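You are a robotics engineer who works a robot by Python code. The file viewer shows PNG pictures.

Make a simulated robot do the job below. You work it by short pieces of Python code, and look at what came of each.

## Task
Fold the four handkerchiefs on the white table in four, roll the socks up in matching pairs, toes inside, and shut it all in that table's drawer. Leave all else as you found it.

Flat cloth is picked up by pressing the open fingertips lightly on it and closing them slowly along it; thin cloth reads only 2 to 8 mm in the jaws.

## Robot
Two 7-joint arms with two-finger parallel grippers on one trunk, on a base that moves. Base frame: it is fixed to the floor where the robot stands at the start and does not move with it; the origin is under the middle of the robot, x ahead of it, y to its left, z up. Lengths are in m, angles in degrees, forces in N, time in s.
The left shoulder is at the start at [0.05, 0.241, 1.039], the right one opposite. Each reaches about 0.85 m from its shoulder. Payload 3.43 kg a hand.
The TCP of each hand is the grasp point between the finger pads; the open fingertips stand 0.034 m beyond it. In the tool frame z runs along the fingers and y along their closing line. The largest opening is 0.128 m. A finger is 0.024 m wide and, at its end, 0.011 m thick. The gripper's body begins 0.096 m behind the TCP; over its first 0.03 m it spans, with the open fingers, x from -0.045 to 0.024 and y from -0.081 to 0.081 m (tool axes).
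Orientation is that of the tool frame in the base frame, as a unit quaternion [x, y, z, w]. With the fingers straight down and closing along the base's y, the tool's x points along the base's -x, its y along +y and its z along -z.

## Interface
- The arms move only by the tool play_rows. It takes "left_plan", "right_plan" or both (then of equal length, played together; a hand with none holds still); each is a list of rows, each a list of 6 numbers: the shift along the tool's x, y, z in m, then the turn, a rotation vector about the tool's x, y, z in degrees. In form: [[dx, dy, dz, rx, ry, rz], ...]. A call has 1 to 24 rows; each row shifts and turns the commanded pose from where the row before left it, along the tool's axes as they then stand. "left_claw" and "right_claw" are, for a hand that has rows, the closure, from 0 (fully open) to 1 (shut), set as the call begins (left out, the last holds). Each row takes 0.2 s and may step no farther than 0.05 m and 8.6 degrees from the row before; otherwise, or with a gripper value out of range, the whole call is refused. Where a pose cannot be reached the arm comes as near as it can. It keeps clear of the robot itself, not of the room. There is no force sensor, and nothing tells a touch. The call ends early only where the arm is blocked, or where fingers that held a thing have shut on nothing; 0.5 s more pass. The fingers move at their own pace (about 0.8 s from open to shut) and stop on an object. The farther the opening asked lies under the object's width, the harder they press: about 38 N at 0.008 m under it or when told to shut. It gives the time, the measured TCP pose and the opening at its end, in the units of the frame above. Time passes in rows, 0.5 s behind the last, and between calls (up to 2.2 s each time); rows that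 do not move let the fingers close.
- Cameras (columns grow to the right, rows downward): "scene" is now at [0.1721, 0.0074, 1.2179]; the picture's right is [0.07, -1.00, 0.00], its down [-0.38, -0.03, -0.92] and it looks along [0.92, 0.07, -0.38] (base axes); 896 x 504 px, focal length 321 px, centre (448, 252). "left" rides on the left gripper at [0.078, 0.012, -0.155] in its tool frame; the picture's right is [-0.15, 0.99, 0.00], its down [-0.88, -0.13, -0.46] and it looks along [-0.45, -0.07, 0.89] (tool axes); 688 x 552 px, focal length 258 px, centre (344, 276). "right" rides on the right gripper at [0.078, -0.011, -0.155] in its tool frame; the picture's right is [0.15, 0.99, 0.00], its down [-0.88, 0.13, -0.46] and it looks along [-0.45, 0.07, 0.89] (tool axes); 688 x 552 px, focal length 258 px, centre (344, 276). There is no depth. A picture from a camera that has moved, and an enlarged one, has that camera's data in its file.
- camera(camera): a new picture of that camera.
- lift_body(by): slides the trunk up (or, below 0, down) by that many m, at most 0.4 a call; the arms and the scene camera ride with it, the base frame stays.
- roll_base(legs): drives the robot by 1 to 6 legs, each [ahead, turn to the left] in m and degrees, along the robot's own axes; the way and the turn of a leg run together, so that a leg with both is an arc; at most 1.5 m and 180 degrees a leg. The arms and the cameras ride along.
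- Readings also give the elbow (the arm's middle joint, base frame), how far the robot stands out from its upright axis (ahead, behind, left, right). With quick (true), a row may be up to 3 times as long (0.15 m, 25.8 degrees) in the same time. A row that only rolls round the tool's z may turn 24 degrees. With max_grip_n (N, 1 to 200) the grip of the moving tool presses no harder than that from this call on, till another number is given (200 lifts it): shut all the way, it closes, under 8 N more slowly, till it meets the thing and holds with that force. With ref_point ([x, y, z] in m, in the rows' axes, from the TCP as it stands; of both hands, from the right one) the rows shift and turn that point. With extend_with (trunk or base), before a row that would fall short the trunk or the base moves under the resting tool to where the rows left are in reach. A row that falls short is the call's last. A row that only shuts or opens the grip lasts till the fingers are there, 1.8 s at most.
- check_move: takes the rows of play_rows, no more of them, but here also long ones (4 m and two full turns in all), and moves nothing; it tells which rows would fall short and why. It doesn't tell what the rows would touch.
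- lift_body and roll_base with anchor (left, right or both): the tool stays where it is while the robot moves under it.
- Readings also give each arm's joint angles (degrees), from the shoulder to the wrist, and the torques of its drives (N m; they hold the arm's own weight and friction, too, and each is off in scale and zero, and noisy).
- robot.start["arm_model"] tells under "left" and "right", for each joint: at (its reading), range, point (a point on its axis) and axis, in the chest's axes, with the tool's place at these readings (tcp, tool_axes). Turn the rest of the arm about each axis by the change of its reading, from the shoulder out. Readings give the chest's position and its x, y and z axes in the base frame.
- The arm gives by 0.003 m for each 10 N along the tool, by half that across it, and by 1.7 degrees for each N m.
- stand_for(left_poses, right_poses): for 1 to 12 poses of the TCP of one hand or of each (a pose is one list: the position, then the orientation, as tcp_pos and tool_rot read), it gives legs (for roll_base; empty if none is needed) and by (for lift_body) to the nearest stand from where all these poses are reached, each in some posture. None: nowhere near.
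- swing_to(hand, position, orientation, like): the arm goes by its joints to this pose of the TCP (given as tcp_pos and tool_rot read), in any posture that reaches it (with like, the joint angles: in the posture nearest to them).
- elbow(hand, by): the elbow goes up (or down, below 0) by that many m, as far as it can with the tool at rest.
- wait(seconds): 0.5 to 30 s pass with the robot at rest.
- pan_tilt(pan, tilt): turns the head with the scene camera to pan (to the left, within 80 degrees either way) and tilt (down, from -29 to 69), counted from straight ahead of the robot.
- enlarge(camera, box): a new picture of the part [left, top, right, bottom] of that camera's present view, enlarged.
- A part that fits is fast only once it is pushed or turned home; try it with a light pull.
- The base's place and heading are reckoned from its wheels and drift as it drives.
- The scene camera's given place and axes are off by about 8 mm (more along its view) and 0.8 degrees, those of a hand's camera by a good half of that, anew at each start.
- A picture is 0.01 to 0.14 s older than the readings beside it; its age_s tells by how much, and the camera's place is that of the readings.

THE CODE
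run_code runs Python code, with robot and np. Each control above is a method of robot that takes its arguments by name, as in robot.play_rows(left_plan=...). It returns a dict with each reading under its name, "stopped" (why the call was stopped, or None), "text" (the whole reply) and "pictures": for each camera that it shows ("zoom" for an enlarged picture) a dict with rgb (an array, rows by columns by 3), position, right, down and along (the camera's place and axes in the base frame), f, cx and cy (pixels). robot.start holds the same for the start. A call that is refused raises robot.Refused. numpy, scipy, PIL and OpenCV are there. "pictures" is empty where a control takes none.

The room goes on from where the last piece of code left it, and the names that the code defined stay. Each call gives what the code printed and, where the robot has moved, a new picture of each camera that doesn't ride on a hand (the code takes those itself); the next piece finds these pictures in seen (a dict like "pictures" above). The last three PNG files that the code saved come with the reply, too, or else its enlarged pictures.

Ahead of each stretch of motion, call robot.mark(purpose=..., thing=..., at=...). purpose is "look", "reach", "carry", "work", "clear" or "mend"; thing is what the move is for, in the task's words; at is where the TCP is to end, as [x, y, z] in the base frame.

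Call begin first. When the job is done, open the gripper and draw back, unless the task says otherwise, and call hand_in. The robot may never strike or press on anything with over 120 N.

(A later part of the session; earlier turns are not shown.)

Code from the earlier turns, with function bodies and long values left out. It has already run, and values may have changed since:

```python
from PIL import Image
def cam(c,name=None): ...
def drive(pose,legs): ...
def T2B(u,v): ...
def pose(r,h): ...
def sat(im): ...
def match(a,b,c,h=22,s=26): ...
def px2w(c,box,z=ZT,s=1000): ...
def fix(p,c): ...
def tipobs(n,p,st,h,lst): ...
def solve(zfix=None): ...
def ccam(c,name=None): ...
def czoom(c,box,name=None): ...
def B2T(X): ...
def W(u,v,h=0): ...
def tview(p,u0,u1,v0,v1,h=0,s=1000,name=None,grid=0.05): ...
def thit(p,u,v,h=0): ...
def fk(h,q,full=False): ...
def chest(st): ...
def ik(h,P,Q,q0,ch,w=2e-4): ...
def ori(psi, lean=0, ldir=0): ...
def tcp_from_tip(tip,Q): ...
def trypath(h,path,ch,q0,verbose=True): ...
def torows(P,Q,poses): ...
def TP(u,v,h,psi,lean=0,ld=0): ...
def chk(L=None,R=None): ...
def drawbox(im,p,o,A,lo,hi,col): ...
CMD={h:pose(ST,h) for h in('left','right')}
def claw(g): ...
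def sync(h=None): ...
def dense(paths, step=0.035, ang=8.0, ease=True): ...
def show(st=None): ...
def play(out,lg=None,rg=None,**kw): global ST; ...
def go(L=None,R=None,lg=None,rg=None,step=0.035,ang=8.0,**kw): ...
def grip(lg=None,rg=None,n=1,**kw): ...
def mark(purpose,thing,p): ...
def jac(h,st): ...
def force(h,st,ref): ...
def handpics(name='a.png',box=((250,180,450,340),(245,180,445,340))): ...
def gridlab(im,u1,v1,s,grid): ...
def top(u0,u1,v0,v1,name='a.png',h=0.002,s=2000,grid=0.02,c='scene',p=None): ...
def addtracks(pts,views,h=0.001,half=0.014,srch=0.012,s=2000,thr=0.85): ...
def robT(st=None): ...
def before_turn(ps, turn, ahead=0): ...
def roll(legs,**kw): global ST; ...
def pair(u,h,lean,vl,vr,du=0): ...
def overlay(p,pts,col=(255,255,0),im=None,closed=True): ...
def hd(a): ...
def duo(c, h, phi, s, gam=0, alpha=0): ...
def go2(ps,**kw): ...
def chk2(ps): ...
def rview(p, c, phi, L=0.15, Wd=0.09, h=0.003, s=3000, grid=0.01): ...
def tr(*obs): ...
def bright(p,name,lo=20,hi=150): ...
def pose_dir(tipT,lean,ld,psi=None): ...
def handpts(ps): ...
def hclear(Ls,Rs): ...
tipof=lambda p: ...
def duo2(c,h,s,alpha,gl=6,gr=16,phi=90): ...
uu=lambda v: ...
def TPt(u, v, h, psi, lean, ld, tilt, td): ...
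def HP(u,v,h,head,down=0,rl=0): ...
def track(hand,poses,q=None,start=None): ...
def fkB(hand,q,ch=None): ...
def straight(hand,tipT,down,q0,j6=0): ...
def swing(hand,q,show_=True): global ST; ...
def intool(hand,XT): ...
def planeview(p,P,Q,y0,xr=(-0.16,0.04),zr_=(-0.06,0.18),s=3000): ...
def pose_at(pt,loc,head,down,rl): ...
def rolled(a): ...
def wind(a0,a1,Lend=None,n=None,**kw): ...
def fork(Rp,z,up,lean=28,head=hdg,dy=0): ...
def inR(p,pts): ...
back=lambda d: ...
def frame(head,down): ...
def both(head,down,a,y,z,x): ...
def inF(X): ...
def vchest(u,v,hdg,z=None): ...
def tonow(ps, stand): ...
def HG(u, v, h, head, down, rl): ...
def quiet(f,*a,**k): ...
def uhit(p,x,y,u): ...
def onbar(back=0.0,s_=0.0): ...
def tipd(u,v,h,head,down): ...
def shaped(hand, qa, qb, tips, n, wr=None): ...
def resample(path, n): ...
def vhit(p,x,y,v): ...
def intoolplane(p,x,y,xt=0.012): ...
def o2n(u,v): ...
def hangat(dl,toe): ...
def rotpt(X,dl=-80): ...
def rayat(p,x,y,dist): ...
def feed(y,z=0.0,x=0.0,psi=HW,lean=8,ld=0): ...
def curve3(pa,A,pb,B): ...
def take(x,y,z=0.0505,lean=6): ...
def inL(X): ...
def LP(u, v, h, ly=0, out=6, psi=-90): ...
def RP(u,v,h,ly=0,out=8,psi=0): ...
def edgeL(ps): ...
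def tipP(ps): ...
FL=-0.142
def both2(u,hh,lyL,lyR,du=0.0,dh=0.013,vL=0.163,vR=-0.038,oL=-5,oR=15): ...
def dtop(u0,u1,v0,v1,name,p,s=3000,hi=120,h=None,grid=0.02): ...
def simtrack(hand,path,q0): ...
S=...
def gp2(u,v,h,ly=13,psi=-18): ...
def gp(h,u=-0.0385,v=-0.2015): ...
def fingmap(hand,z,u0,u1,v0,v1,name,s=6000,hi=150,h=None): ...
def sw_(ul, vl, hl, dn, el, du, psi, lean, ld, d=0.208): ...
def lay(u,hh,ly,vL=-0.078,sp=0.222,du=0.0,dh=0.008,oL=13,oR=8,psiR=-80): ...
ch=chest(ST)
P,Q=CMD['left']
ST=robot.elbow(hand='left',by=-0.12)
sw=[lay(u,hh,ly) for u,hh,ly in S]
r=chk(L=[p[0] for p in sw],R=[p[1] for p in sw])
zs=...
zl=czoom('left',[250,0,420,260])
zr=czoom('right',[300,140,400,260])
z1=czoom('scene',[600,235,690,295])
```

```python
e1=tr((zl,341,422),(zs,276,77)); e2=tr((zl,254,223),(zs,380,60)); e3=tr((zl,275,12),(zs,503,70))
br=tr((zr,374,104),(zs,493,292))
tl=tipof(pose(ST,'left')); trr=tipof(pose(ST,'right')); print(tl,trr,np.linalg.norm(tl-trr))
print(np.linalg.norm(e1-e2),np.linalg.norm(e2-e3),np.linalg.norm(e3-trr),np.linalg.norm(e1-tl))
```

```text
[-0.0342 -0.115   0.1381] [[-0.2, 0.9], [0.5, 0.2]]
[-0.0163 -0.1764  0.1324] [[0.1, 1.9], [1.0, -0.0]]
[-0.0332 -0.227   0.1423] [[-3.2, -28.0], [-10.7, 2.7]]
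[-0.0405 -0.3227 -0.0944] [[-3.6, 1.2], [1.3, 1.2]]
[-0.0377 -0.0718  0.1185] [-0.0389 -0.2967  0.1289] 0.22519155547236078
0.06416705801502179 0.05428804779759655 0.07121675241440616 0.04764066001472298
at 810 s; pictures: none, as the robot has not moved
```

```python
def lay(u,hh,ly,vL=-0.072,sp=0.226,du=0.0,dh=-0.012,oL=13,oR=8,psiR=-80):
    return LP(u,vL,FL+hh,ly,oL),RP(u+du,vL-sp,FL+hh+dh,ly,oR,psiR)
sw=[lay(-0.033,0.255,0,dh=-0.004,sp=0.225),lay(-0.034,0.243,0),lay(-0.064,0.217,0),lay(-0.12,0.166,0)]
mark('work','grey handkerchief',lay(-0.165,0.118,0)[1])
go2(sw,step=[0.012,0.012,0.016,0.02]); show()
pl=ccam('left'); bright(pl,'a.png',10,220)
zs=czoom('scene',[470,260,740,430]); bright(zs,'b.png',10,220)
pr=ccam('right'); bright(pr,'c.png',10,220)
```

```text
left tip [-0.1224 -0.0694  0.022 ] gap 0.0017 err mm [-2.5  2.3 -2. ] q [106, 3, -118, 102, -79, 48, 3] tq [11.24, 0.87, 5.31, -1.63]
right tip [-0.1228 -0.2978  0.013 ] gap 0.0017 err mm [-2.9 -0.1  1. ] q [68, 78, -80, 121, -94, 77, 122] tq [9.21, 2.37, 5.77, 0.11]
t 812.6 stopped None chest z 1.1884
at 814 s; pictures: scene, a.png, b.png, c.png
```

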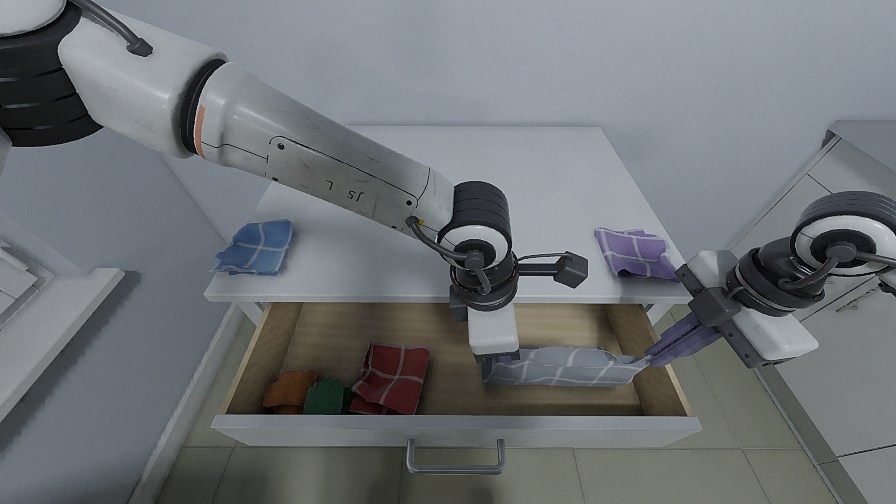

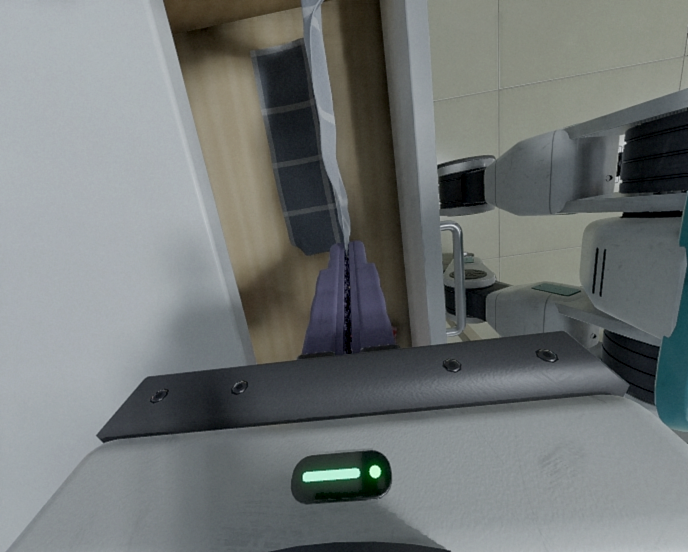

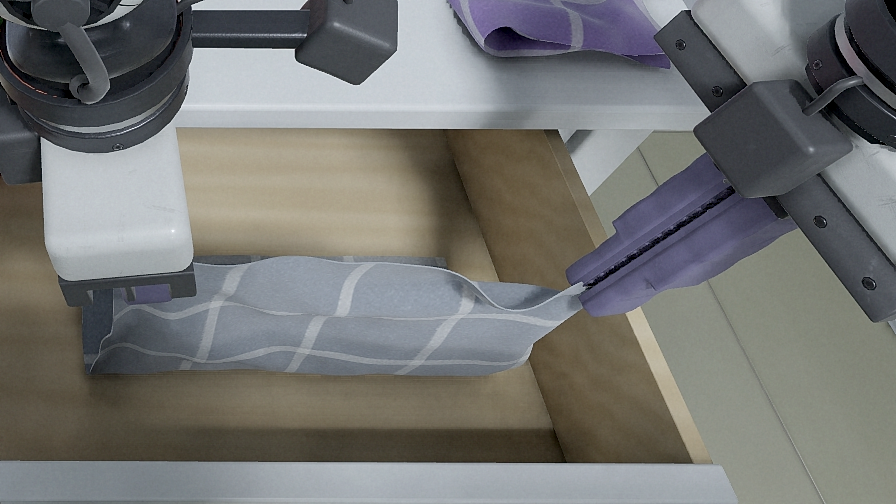

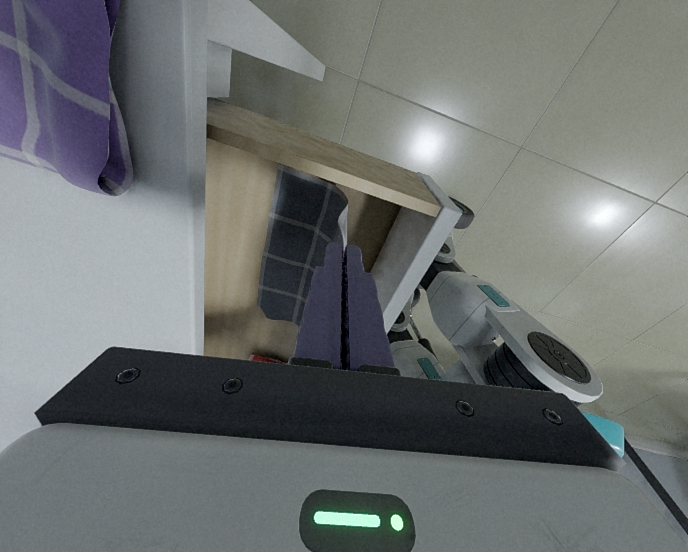

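```python
zl=czoom('left',[230,30,360,270]); bright(zl,'b.png',10,170)
zr=czoom('right',[240,150,360,340]); bright(zr,'c.png',10,170)
a=dtop(-0.16,0.0,-0.345,-0.04,None,zl,s=3000,hi=130); b=dtop(-0.16,0.0,-0.345,-0.04,None,zr,s=3000,hi=130)
Image.fromarray(np.vstack([a,b])).save('a.png')
```

```text
at 814 s; pictures: b.png, c.png, a.png
```

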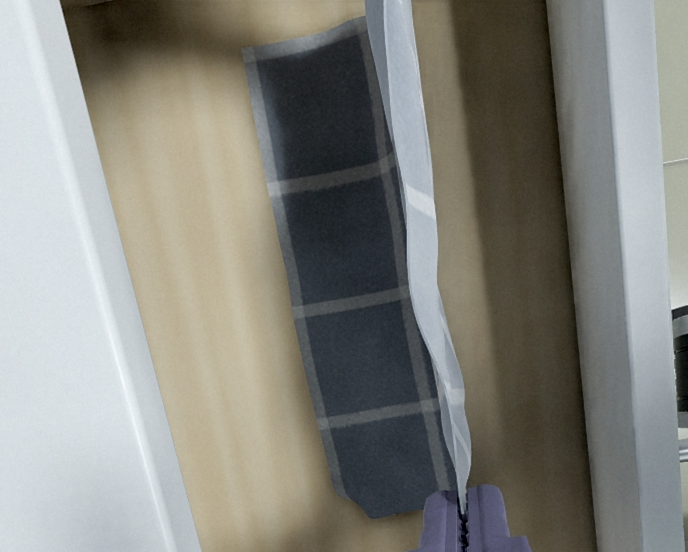

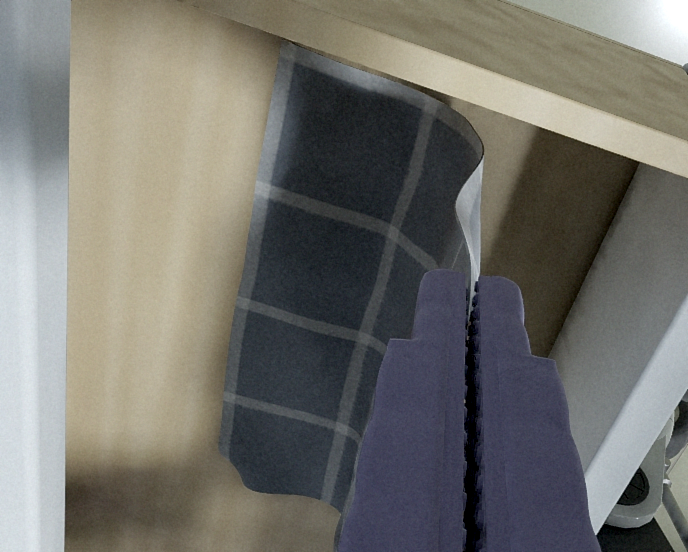

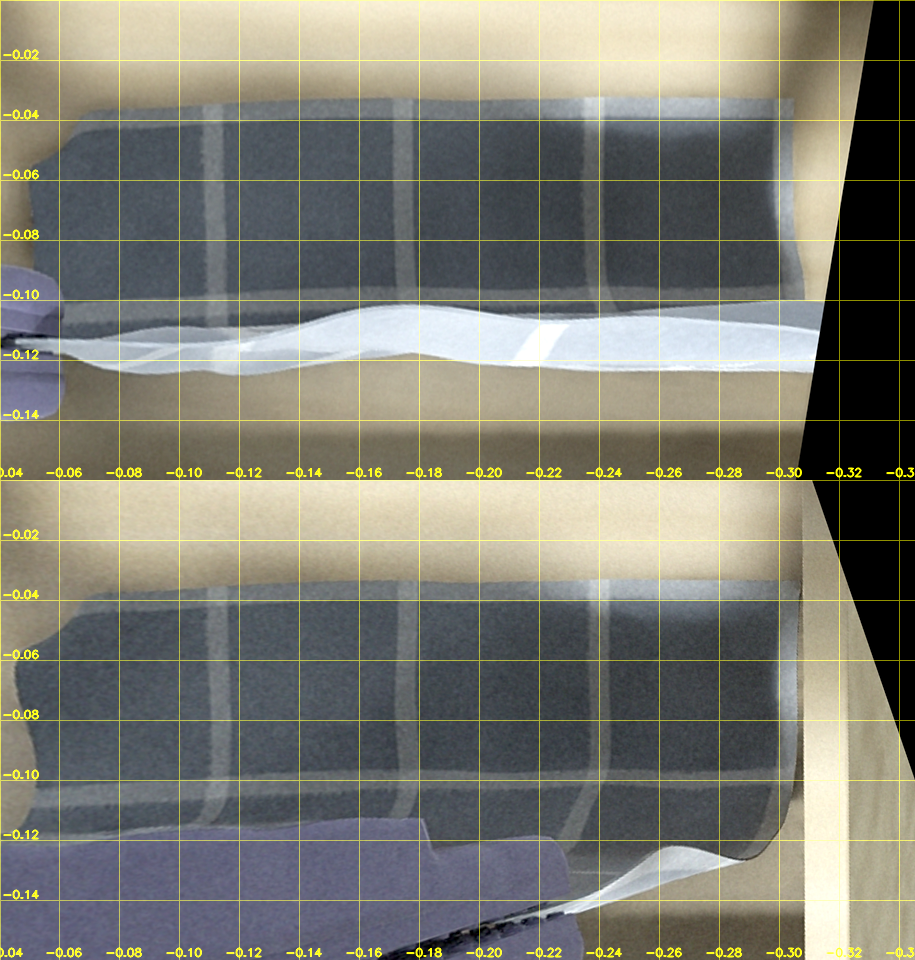

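```python
def boxpts(ps,gap=0.0):
    P,Q=ps; g=np.array(np.meshgrid(np.linspace(-0.045,0.024,8),np.linspace(-0.081,0.081,17),np.linspace(-0.096,-0.17,8))).reshape(3,-1).T
    c=np.array(np.meshgrid(np.linspace(0.055,0.105,4),np.linspace(-0.035,0.035,4),np.linspace(-0.135,-0.185,4))).reshape(3,-1).T
    b=np.array(np.meshgrid(np.linspace(-0.075,-0.04,4),np.linspace(-0.03,0.03,4),np.linspace(-0.13,-0.19,4))).reshape(3,-1).T
    f=np.array(np.meshgrid([-0.014,0.014],[-gap/2-0.022,gap/2+0.022],np.linspace(0.005,-0.096,8))).reshape(3,-1).T
    X=P+Q.apply(np.vstack([g,c,b,f])); return np.array([B2T(x) for x in X])
OBS={'table':([-0.006,-0.447,-0.028],[0.6,0.447,0.0]),'front':([-0.215,-0.37,-0.16],[-0.195,0.37,-0.028]),'rwall':([-0.195,-0.353,-0.16],[0.1,-0.339,-0.03]),'lwall':([-0.195,0.339,-0.16],[0.1,0.353,-0.03])}
def clear(ps,gap=0.0):
    X=boxpts(ps,gap); out={}
    for k,(lo,hi) in OBS.items():
        d=np.maximum(np.maximum(np.array(lo)-X,X-np.array(hi)),0); out[k]=round(float(np.linalg.norm(d,axis=1).min()),3)
    return out
B=[lay(-0.165,0.118,0),lay(-0.135,0.094,4),lay(-0.10,0.062,9,dh=-0.010,du=-0.003),lay(-0.073,0.034,14,dh=-0.006,du=-0.007),lay(-0.060,0.016,17,dh=-0.002,du=-0.010),lay(-0.056,0.010,18,dh=0,du=-0.010),lay(-0.040,0.010,24,dh=0,du=-0.010)]
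for p in B: print(clear(p[0],0.02),clear(p[1],0.02))
r=chk(L=[p[0] for p in B],R=[p[1] for p in B]); print(track('left',[p[0] for p in B]))
```

```text
{'table': 0.121, 'front': 0.029, 'rwall': 0.263, 'lwall': 0.336} {'table': 0.118, 'front': 0.018, 'rwall': 0.027, 'lwall': 0.605}
{'table': 0.093, 'front': 0.026, 'rwall': 0.26, 'lwall': 0.325} {'table': 0.091, 'front': 0.024, 'rwall': 0.018, 'lwall': 0.599}
{'table': 0.058, 'front': 0.05, 'rwall': 0.241, 'lwall': 0.313} {'table': 0.06, 'front': 0.047, 'rwall': 0.012, 'lwall': 0.593}
{'table': 0.03, 'front': 0.02, 'rwall': 0.224, 'lwall': 0.305} {'table': 0.038, 'front': 0.019, 'rwall': 0.009, 'lwall': 0.588}
{'table': 0.014, 'front': 0.019, 'rwall': 0.216, 'lwall': 0.3} {'table': 0.028, 'front': 0.003, 'rwall': 0.0, 'lwall': 0.586}
{'table': 0.01, 'front': 0.019, 'rwall': 0.213, 'lwall': 0.298} {'table': 0.025, 'front': 0.005, 'rwall': 0.0, 'lwall': 0.585}
{'table': 0.01, 'front': 0.018, 'rwall': 0.21, 'lwall': 0.296} {'table': 0.027, 'front': 0.003, 'rwall': 0.0, 'lwall': 0.585}
every row is in reach
(array([  87.,   -8., -135.,   90., -133.,   43.,   36.]), np.float64(0.0))
at 814 s; pictures: scene
```

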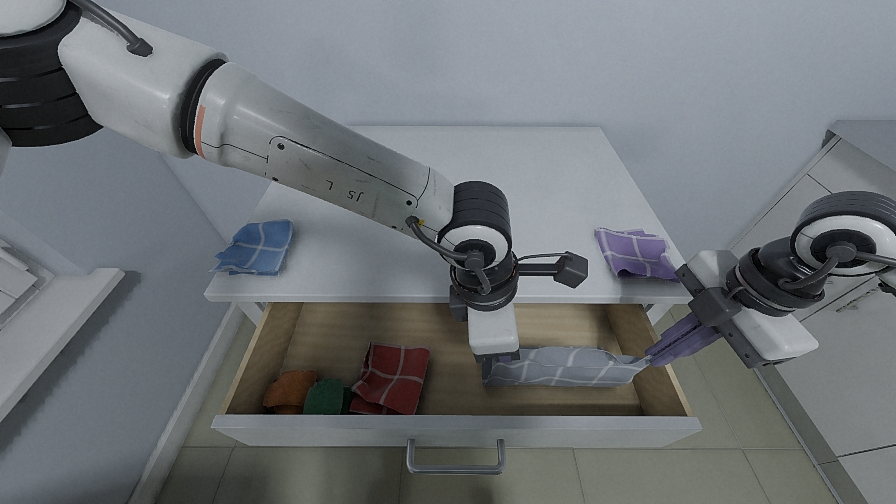

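```python
def lay2(u,hh,lyL,lyR,du=0.0,dh=-0.012,vL=-0.068,sp=0.226,oL=11,oR=1,psiR=-87):
    return LP(u,vL,FL+hh,lyL,oL),RP(u+du,vL-sp,FL+hh+dh,lyR,oR,psiR)
B=[lay2(-0.163,0.120,0,0,oR=4,psiR=-84,vL=-0.07),lay2(-0.135,0.094,4,3),lay2(-0.10,0.062,9,6,dh=-0.010,du=-0.003),lay2(-0.075,0.036,14,9,dh=-0.006,du=-0.007),lay2(-0.060,0.016,17,11,dh=-0.002,du=-0.010),lay2(-0.056,0.010,18,12,dh=0,du=-0.010),lay2(-0.042,0.011,23,15,dh=0,du=-0.010)]
for p in B: print(clear(p[0],0.02),clear(p[1],0.02))
r=chk(L=[p[0] for p in B],R=[p[1] for p in B]); print(hclear([p[0] for p in B],[p[1] for p in B])[-3:])
if 'fall short' not in r['text']:
    mark('work','grey handkerchief',B[5][1])
    go2(B[:4],step=0.018); show()
    zl=czoom('left',[200,0,440,280]); bright(zl,'a.png',10,170)
    zs=czoom('scene',[470,300,680,420]); bright(zs,'b.png',10,200)
    zr=czoom('right',[200,150,440,360]); bright(zr,'c.png',10,170)
```

```text
{'table': 0.123, 'front': 0.032, 'rwall': 0.264, 'lwall': 0.341} {'table': 0.12, 'front': 0.022, 'rwall': 0.034, 'lwall': 0.592}
{'table': 0.095, 'front': 0.027, 'rwall': 0.259, 'lwall': 0.327} {'table': 0.091, 'front': 0.026, 'rwall': 0.029, 'lwall': 0.576}
{'table': 0.06, 'front': 0.053, 'rwall': 0.238, 'lwall': 0.315} {'table': 0.056, 'front': 0.052, 'rwall': 0.028, 'lwall': 0.57}
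{'table': 0.035, 'front': 0.022, 'rwall': 0.222, 'lwall': 0.308} {'table': 0.033, 'front': 0.034, 'rwall': 0.028, 'lwall': 0.566}
{'table': 0.016, 'front': 0.019, 'rwall': 0.213, 'lwall': 0.303} {'table': 0.017, 'front': 0.022, 'rwall': 0.02, 'lwall': 0.564}
{'table': 0.012, 'front': 0.019, 'rwall': 0.21, 'lwall': 0.302} {'table': 0.014, 'front': 0.021, 'rwall': 0.017, 'lwall': 0.563}
{'table': 0.013, 'front': 0.02, 'rwall': 0.208, 'lwall': 0.3} {'table': 0.015, 'front': 0.029, 'rwall': 0.015, 'lwall': 0.563}
every row is in reach
[0.119, 0.119, 0.118]
left tip [-0.0768 -0.0658 -0.1074] gap 0.0017 err mm [-1.8  1.9 -1.4] q [90, -4, -128, 94, -114, 45, 21] tq [11.69, -0.7, 5.11, -0.04]
right tip [-0.085  -0.2938 -0.1115] gap 0.0017 err mm [-3.  -0.   0.5] q [59, 67, -92, 113, -122, 62, 141] tq [9.46, 3.45, 5.19, 1.87]
t 816.3 stopped None chest z 1.1875
at 817 s; pictures: scene, a.png, b.png, c.png
```

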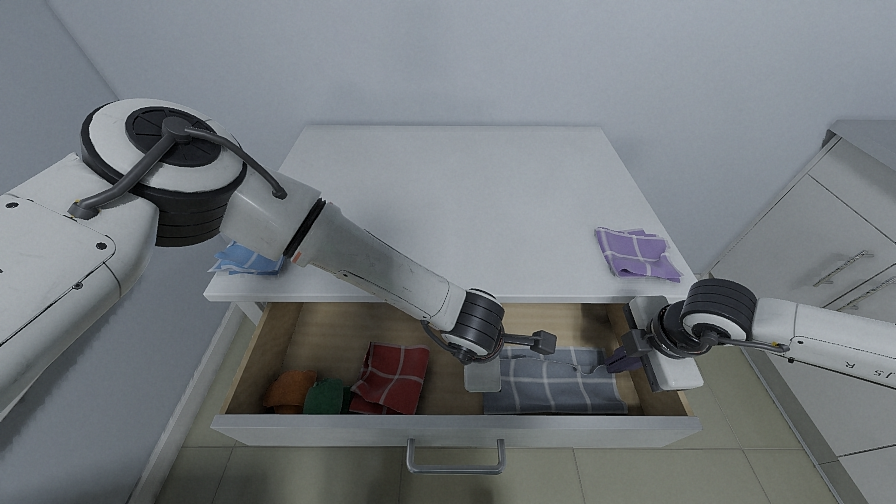

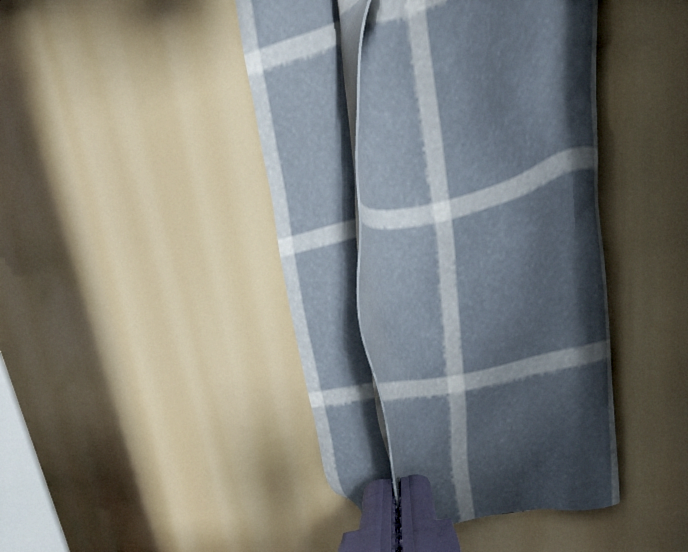

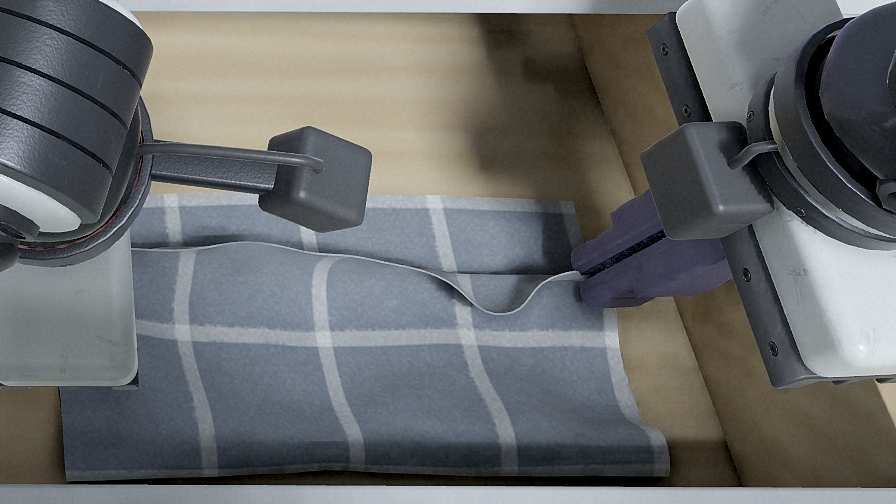

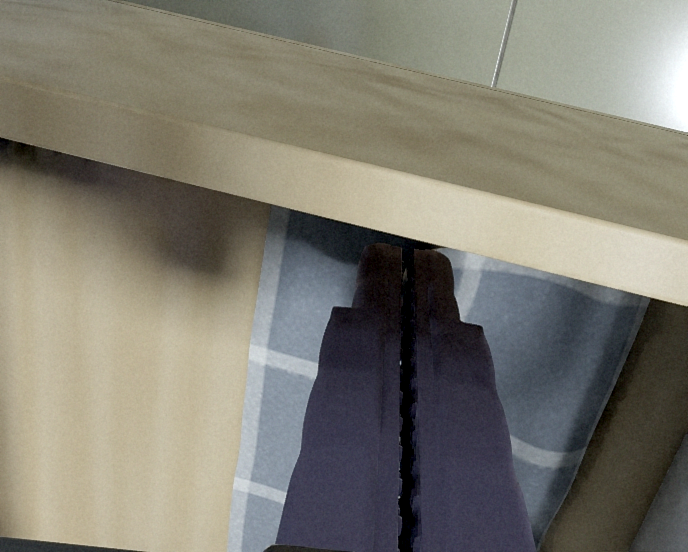

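```python
for xy in[(170,195),(435,196),(573,203)]: print('far edge',np.round(thit(zs,*xy,FL+0.001),4))
tr((zl,456,383),(zs,181,333)); tr((zl,441,210),(zs,323,339)); tr((zl,418,8),(zs,466,339))
print('held edge'); tr((zl,385,388),(zs,187,250)); tr((zl,360,212),(zs,328,257))
print('crease'); tr((zl,618,503),(zs,66,478)); tr((zl,608,349),(zs,209,474))
```

```text
far edge [-0.0335 -0.1116 -0.141 ]
far edge [-0.0326 -0.2408 -0.141 ]
far edge [-0.0355 -0.3071 -0.141 ]
[-0.1007 -0.1086 -0.1393] [[-0.1, 0.2], [0.2, 0.1]]
[-0.1017 -0.1735 -0.142 ] [[0.0, 0.5], [0.3, -0.0]]
[-0.1005 -0.239  -0.1442] [[-0.7, -1.0], [-0.6, 0.6]]
held edge
[-0.0782 -0.1097 -0.1042] [[-3.4, 3.3], [2.4, 3.3]]
[-0.08   -0.1692 -0.1029] [[-1.2, -4.8], [-3.2, 0.5]]
crease
[-0.1624 -0.052  -0.1369] [[0.3, -0.4], [-0.4, -0.4]]
[-0.1602 -0.1127 -0.1374] [[0.3, -0.6], [-0.5, -0.2]]
at 817 s; pictures: none, as the robot has not moved
```

```python
C=[lay2(-0.063,0.018,17,11,dh=-0.002,du=-0.009),lay2(-0.058,0.010,18,12,dh=-0.001,du=-0.009)]
D=[lay2(-0.056,0.0105,19,12.5,dh=-0.001,du=-0.009),lay2(-0.050,0.011,21,13.5,dh=-0.001,du=-0.009),lay2(-0.043,0.012,23,15,dh=-0.001,du=-0.009),lay2(-0.038,0.013,25,16.5,dh=-0.001,du=-0.009),lay2(-0.034,0.014,26,17.5,dh=-0.001,du=-0.008)]
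for p in D[2:]: print(clear(p[0],0.03),clear(p[1],0.03))
r=chk(L=[p[0] for p in C+D],R=[p[1] for p in C+D])
if 'fall short' not in r['text']:
    go2(C,step=0.011)
    mark('clear','grey handkerchief',D[-1][1])
    play({'left':[p[0] for p in D],'right':[p[1] for p in D]},lg=0.03,rg=0.03); show()
    zl=czoom('left',[200,0,440,280]); bright(zl,'a.png',10,170)
    zs=czoom('scene',[470,300,680,420]); bright(zs,'b.png',10,200)
    zr=czoom('right',[200,150,440,360]); bright(zr,'c.png',10,170)
```

```text
{'table': 0.014, 'front': 0.019, 'rwall': 0.208, 'lwall': 0.3} {'table': 0.015, 'front': 0.029, 'rwall': 0.015, 'lwall': 0.563}
{'table': 0.016, 'front': 0.019, 'rwall': 0.208, 'lwall': 0.3} {'table': 0.017, 'front': 0.03, 'rwall': 0.015, 'lwall': 0.563}
{'table': 0.016, 'front': 0.02, 'rwall': 0.207, 'lwall': 0.3} {'table': 0.017, 'front': 0.032, 'rwall': 0.015, 'lwall': 0.563}
every row is in reach
left tip [-0.0363 -0.0669 -0.1251] gap 0.0294 err mm [-2.3  0.9  3. ] q [83, -4, -129, 90, -135, 51, 30] tq [9.38, 0.03, 2.24, -0.35]
right tip [-0.0447 -0.2938 -0.1284] gap 0.0297 err mm [-2.6  0.1  0.7] q [55, 64, -91, 109, -132, 55, 145] tq [8.94, 3.28, 5.74, 1.25]
t 820.1 stopped None chest z 1.1872
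at 822 s; pictures: scene, a.png, b.png, c.png
```

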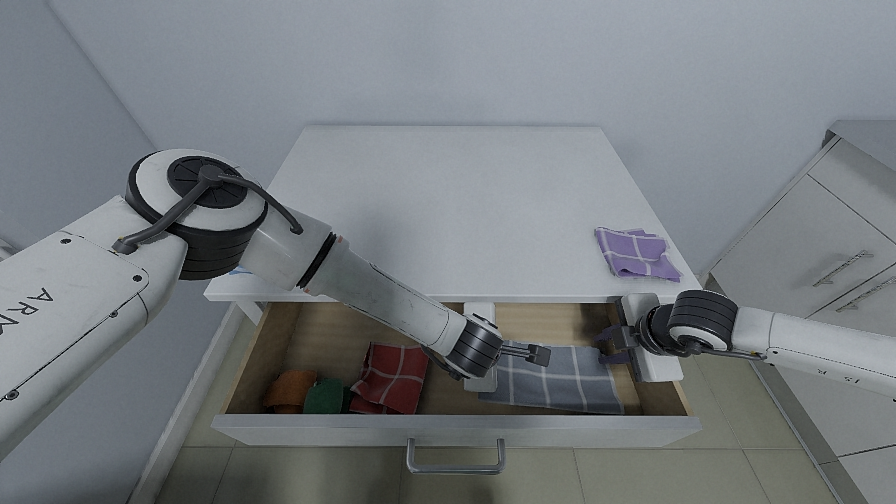

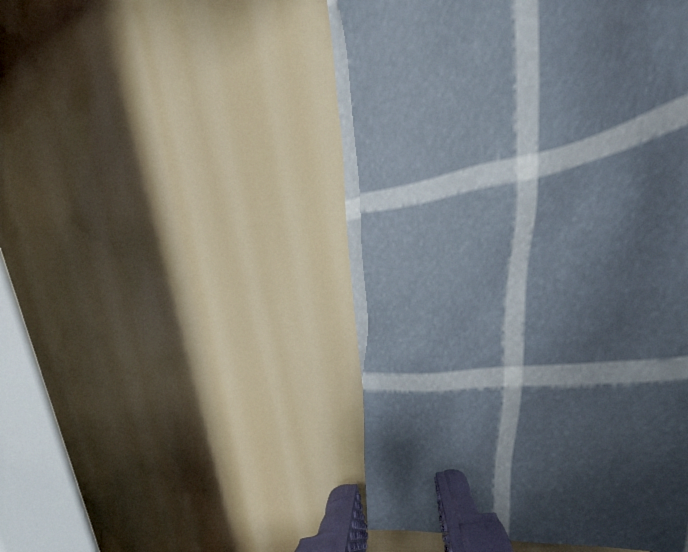

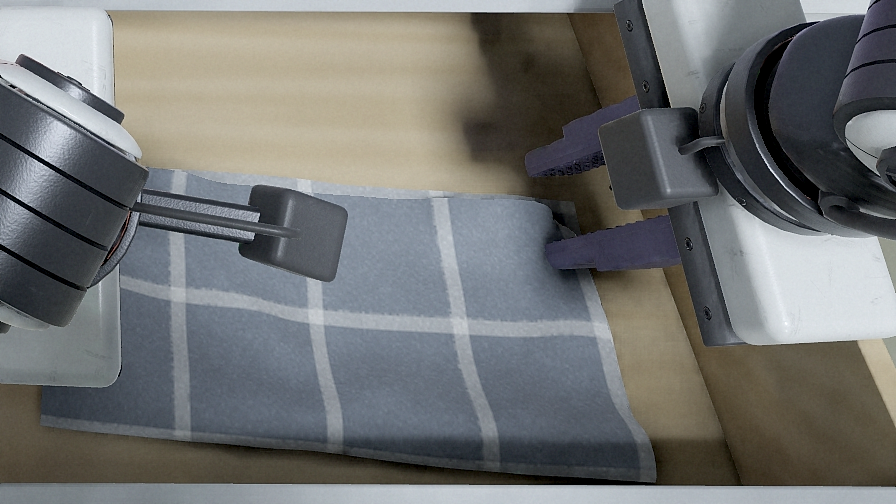

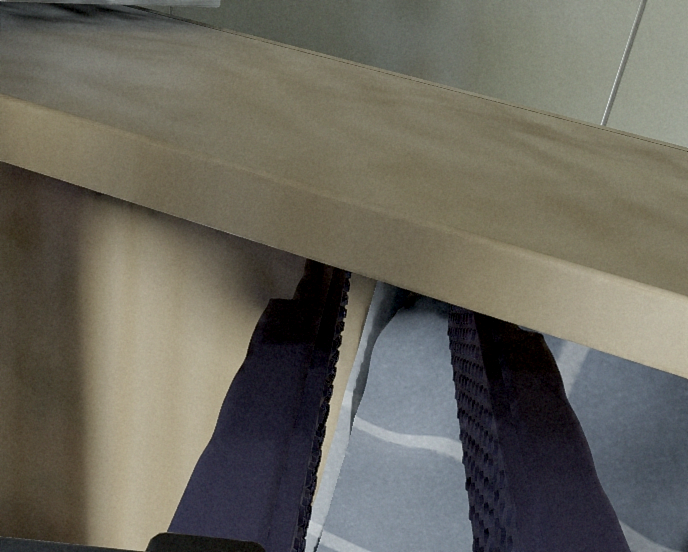

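```python
Lp=[LP(-0.044,-0.064,FL+0.035,25,11),LP(-0.065,-0.04,FL+0.09,18,11),LP(-0.08,0.05,0.03,8,12),LP(-0.07,0.20,0.09,0,12)]
Rp=[RP(-0.048,-0.293,FL+0.035,17,1,-87),RP(-0.065,-0.285,FL+0.075,12,2,-75),RP(-0.08,-0.27,FL+0.09,6,3,-45),RP(-0.085,-0.26,FL+0.075,3,3,-15)]
for a,b in zip(Lp,Rp): print(clear(a,0.03),clear(b,0.03))
r=chk(L=Lp,R=Rp); print(hclear(Lp,Rp))
mark('clear','grey handkerchief',Lp[-1])
if 'fall short' not in r['text']:
    go(L=Lp,R=Rp,step=[0.015,0.03,0.04,0.045]); show()
    pr=ccam('right'); bright(pr,'a.png',10,190)
    zs=czoom('scene',[470,320,680,425]); bright(zs,'b.png',10,200)
    zr=czoom('right',[320,130,460,270]); bright(zr,'c.png',10,170)
```

```text
{'table': 0.031, 'front': 0.022, 'rwall': 0.218, 'lwall': 0.301} {'table': 0.026, 'front': 0.036, 'rwall': 0.028, 'lwall': 0.565}
{'table': 0.032, 'front': 0.066, 'rwall': 0.27, 'lwall': 0.295} {'table': 0.027, 'front': 0.072, 'rwall': 0.029, 'lwall': 0.564}
{'table': 0.073, 'front': 0.108, 'rwall': 0.391, 'lwall': 0.27} {'table': 0.041, 'front': 0.076, 'rwall': 0.032, 'lwall': 0.539}
{'table': 0.119, 'front': 0.168, 'rwall': 0.552, 'lwall': 0.188} {'table': 0.058, 'front': 0.085, 'rwall': 0.038, 'lwall': 0.525}
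every row is in reach
[0.12, 0.124, 0.131, 0.131, 0.131, 0.135, 0.142, 0.153, 0.165, 0.179, 0.194, 0.211, 0.229, 0.246, 0.264, 0.284, 0.304, 0.326, 0.349]
left tip [-0.0722  0.2019  0.0892] gap 0.0297 err mm [-2.2  1.7 -0.8] q [116, 52, -122, 115, -72, 64, -35] tq [10.06, -3.39, 5.41, -1.09]
right tip [-0.0876 -0.2596 -0.0655] gap 0.0297 err mm [-2.7  0.1  1.5] q [68, 63, -92, 114, -109, 70, 68] tq [11.01, 1.57, 5.29, 1.21]
t 829.0 stopped None chest z 1.1877
at 829 s; pictures: scene, a.png, b.png, c.png
```

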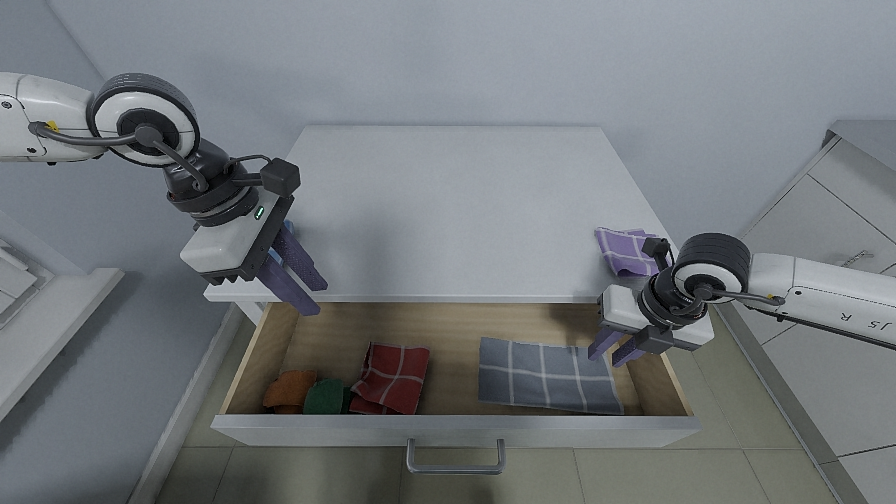

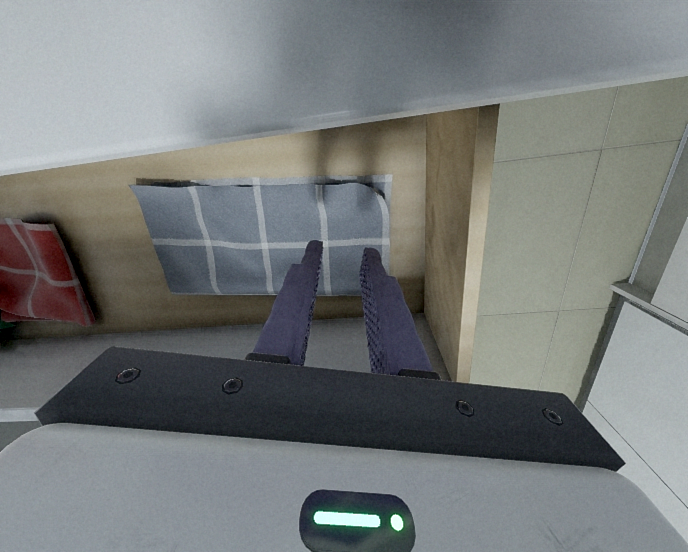

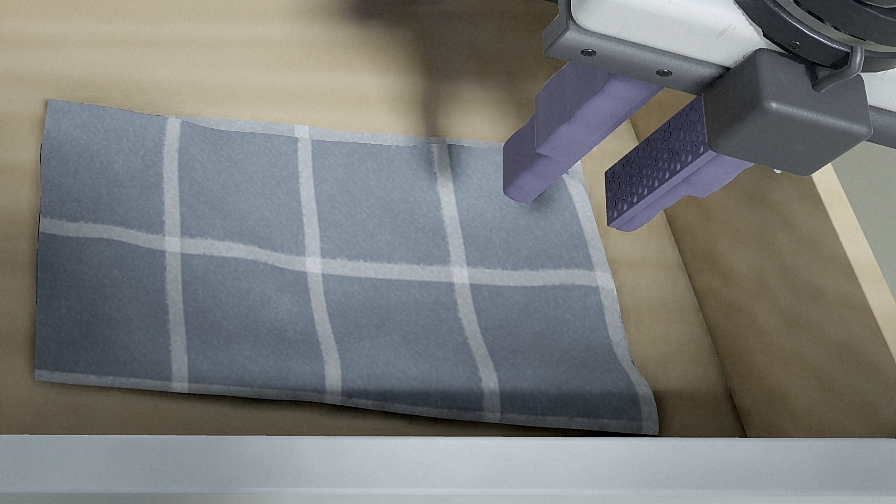

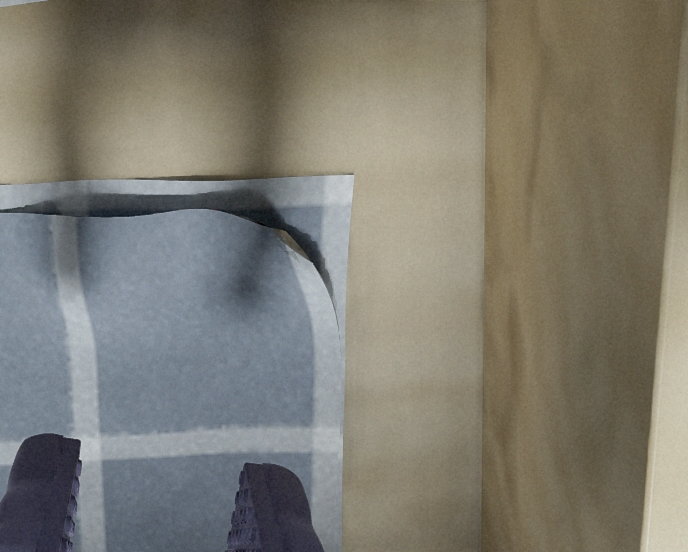

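```python
dtop(-0.19,0.0,-0.345,-0.02,'a.png',zs,s=3000,hi=190)
for xy in[(47,99),(40,222),(35,380),(612,280),(657,433),(313,265)]: print(np.round(thit(zs,*xy,FL+0.002),4))
zr=czoom('right',[120,160,280,310]); bright(zr,'b.png',10,170)
```

```text
[-0.0129 -0.0559 -0.14  ]
[-0.0742 -0.049  -0.14  ]
[-0.1428 -0.0431 -0.14  ]
[-0.0978 -0.3039 -0.14  ]
[-0.161  -0.3018 -0.14  ]
[-0.0925 -0.1711 -0.14  ]
at 829 s; pictures: a.png, b.png
```

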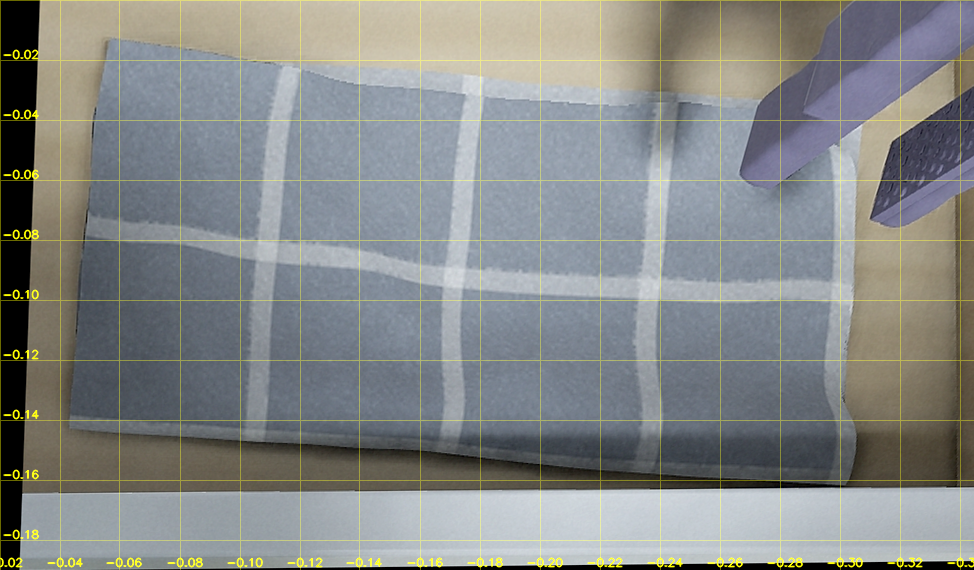

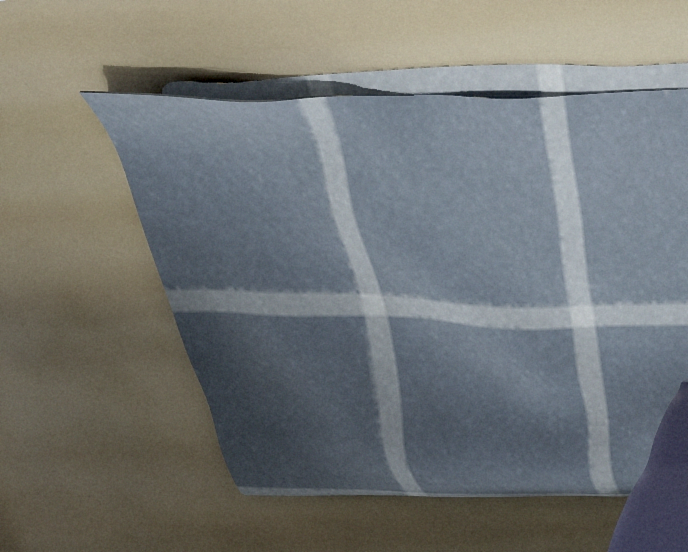

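```python
def eg(h,u=-0.0825,v=-0.0630,o=-2,psi=-5): return RP(u,v,h,0,o,psi)
path=[RP(-0.085,-0.16,-0.07,0,1,-10),eg(-0.10,v=-0.07),eg(-0.128),eg(-0.1422)]
r=chk(R=path)
mark('reach','grey handkerchief',path[-1])
go(R=path,rg=0.039,step=[0.04,0.035,0.02,0.007]); show()
zr=czoom('right',[250,150,450,350]); fingmap('right',zr,-0.15,-0.01,-0.12,0.0,'a.png',s=5000)
```

```text
every row is in reach
left tip [-0.0725  0.2027  0.0893] gap 0.0297 err mm [-2.6  2.4 -0.7] q [116, 52, -122, 115, -72, 64, -35] tq [9.88, -2.26, 5.5, -1.13]
right tip [-0.0848 -0.0627 -0.1392] gap 0.0386 err mm [-2.2  0.1  3. ] q [64, 23, -98, 93, -116, 76, 81] tq [11.5, -0.69, 4.46, 1.32]
t 831.2 stopped None chest z 1.1878
at 831 s; pictures: scene, a.png
```

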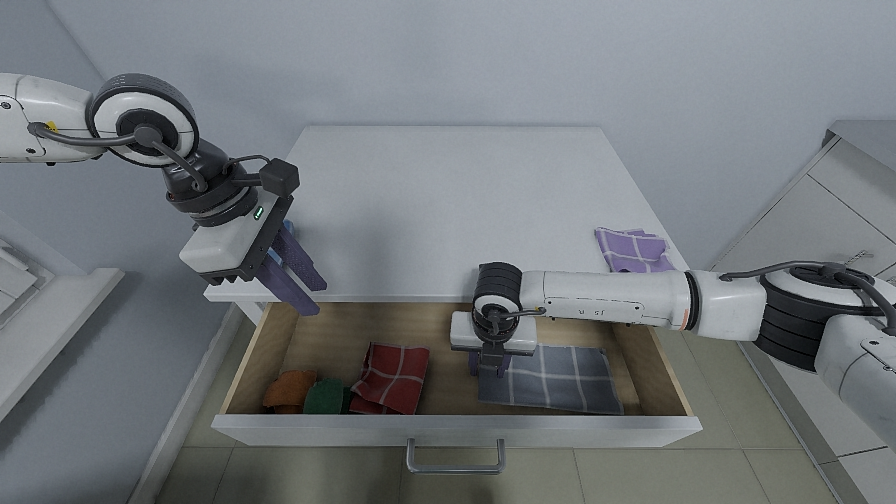

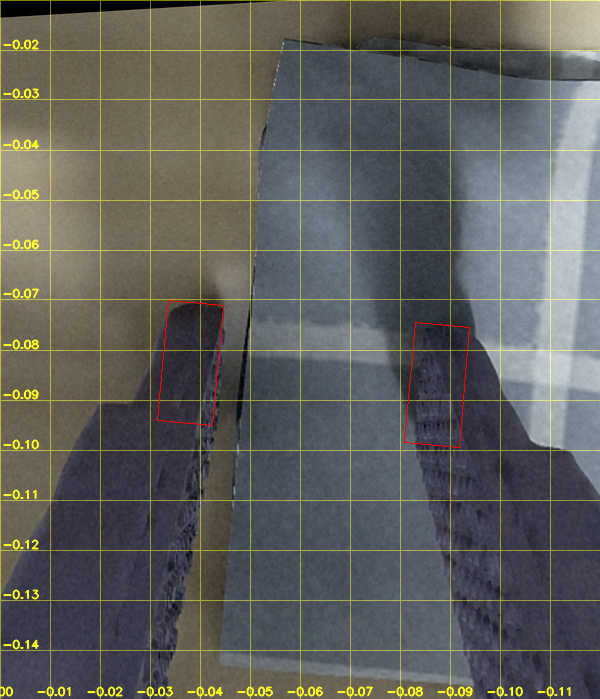

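```python
grip(rg=0.0,n=1,max_grip_n=22); show()
z=czoom('right',[250,150,450,350]); bright(z,'a.png',10,170)
zs=czoom('scene',[450,330,640,425]); bright(zs,'b.png',10,190)
dtop(-0.19,0.0,-0.345,-0.02,'c.png',zs,s=3000,hi=190)
```

```text
left tip [-0.0724  0.2027  0.0891] gap 0.0297 err mm [-2.5  2.5 -0.9] q [116, 52, -122, 115, -72, 64, -35] tq [10.51, -2.91, 5.54, -1.3]
right tip [-0.0842 -0.0627 -0.139 ] gap 0.0034 err mm [-1.7  0.2  3.2] q [64, 23, -98, 94, -116, 76, 81] tq [11.32, -0.39, 4.61, 1.65]
t 833.4 stopped None chest z 1.1876
at 833 s; pictures: scene, a.png, b.png, c.png
```

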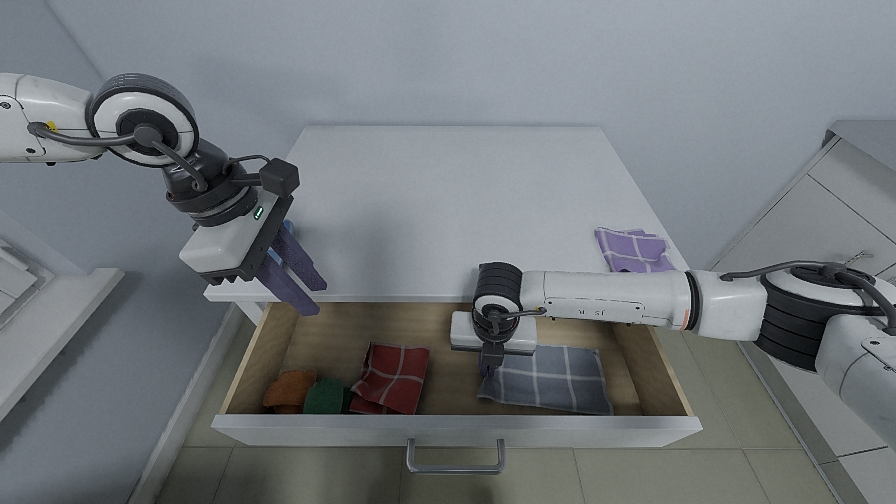

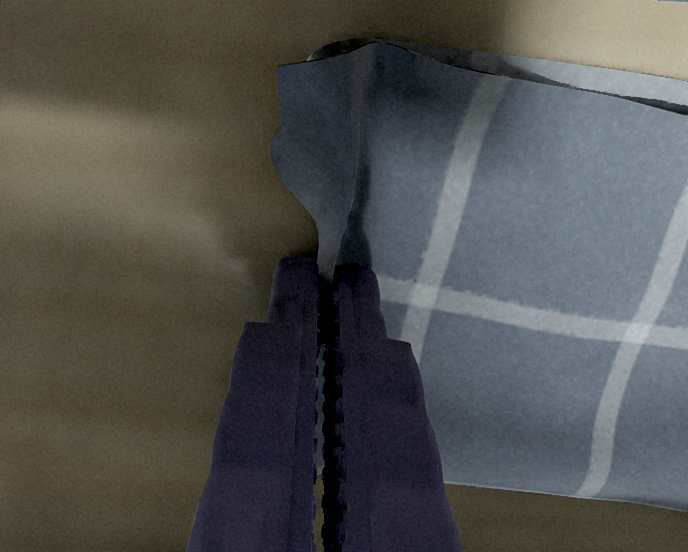

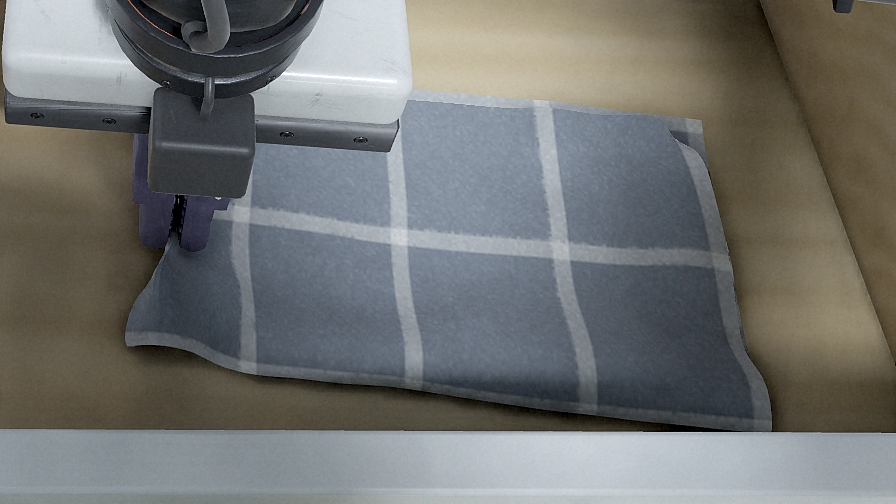

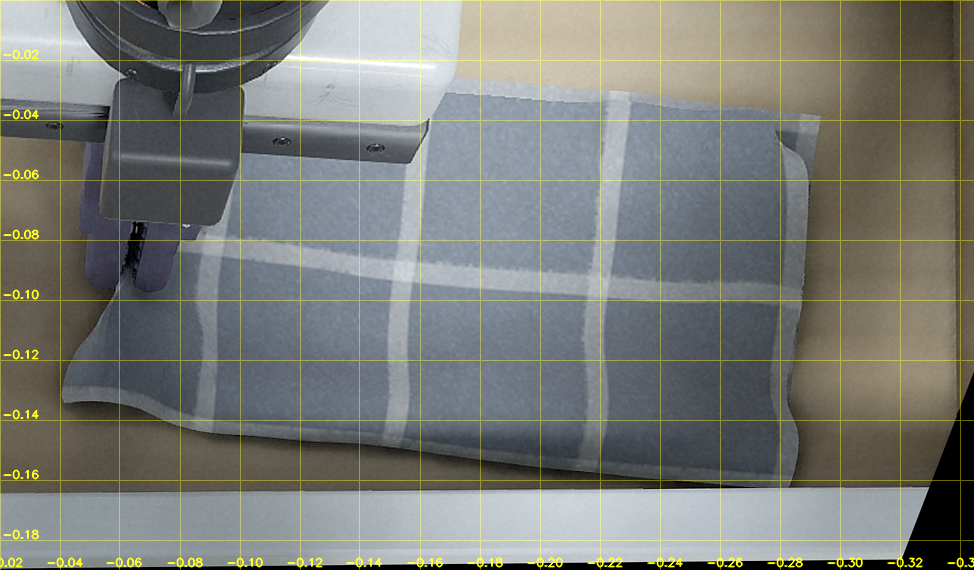

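```python
def ax(v,hh,o): return RP(-0.0825+0.09*(v+0.063),v,FL+hh,0,o,-5)
path=[ax(-0.070,0.025,-1),ax(-0.110,0.064,2),ax(-0.163,0.076,6),ax(-0.210,0.057,10),ax(-0.238,0.035,13),ax(-0.253,0.014,15)]
print(clear(path[-1],0.03),clear(ax(-0.285,0.013,13),0.03))
r=chk(R=path)
mark('work','grey handkerchief',path[-1])
go(R=path,step=[0.022,0.022,0.022,0.022,0.018,0.014],max_grip_n=200); show()
z=czoom('right',[220,110,470,340]); bright(z,'a.png',10,170)
zs=czoom('scene',[520,320,660,425]); bright(zs,'b.png',10,190)
```

```text
{'table': 0.024, 'front': 0.044, 'rwall': 0.009, 'lwall': 0.546} {'table': 0.026, 'front': 0.044, 'rwall': 0.0, 'lwall': 0.573}
every row is in reach
left tip [-0.072   0.2029  0.089 ] gap 0.0297 err mm [-2.1  2.7 -1. ] q [116, 52, -122, 115, -72, 65, -35] tq [10.32, -3.25, 5.56, -1.17]
right tip [-0.102  -0.2528 -0.127 ] gap 0.0034 err mm [-2.3  0.1  1.1] q [59, 64, -92, 104, -99, 55, 43] tq [9.62, 3.76, 4.73, 1.01]
t 836.5 stopped None chest z 1.1874
at 836 s; pictures: scene, a.png, b.png
```

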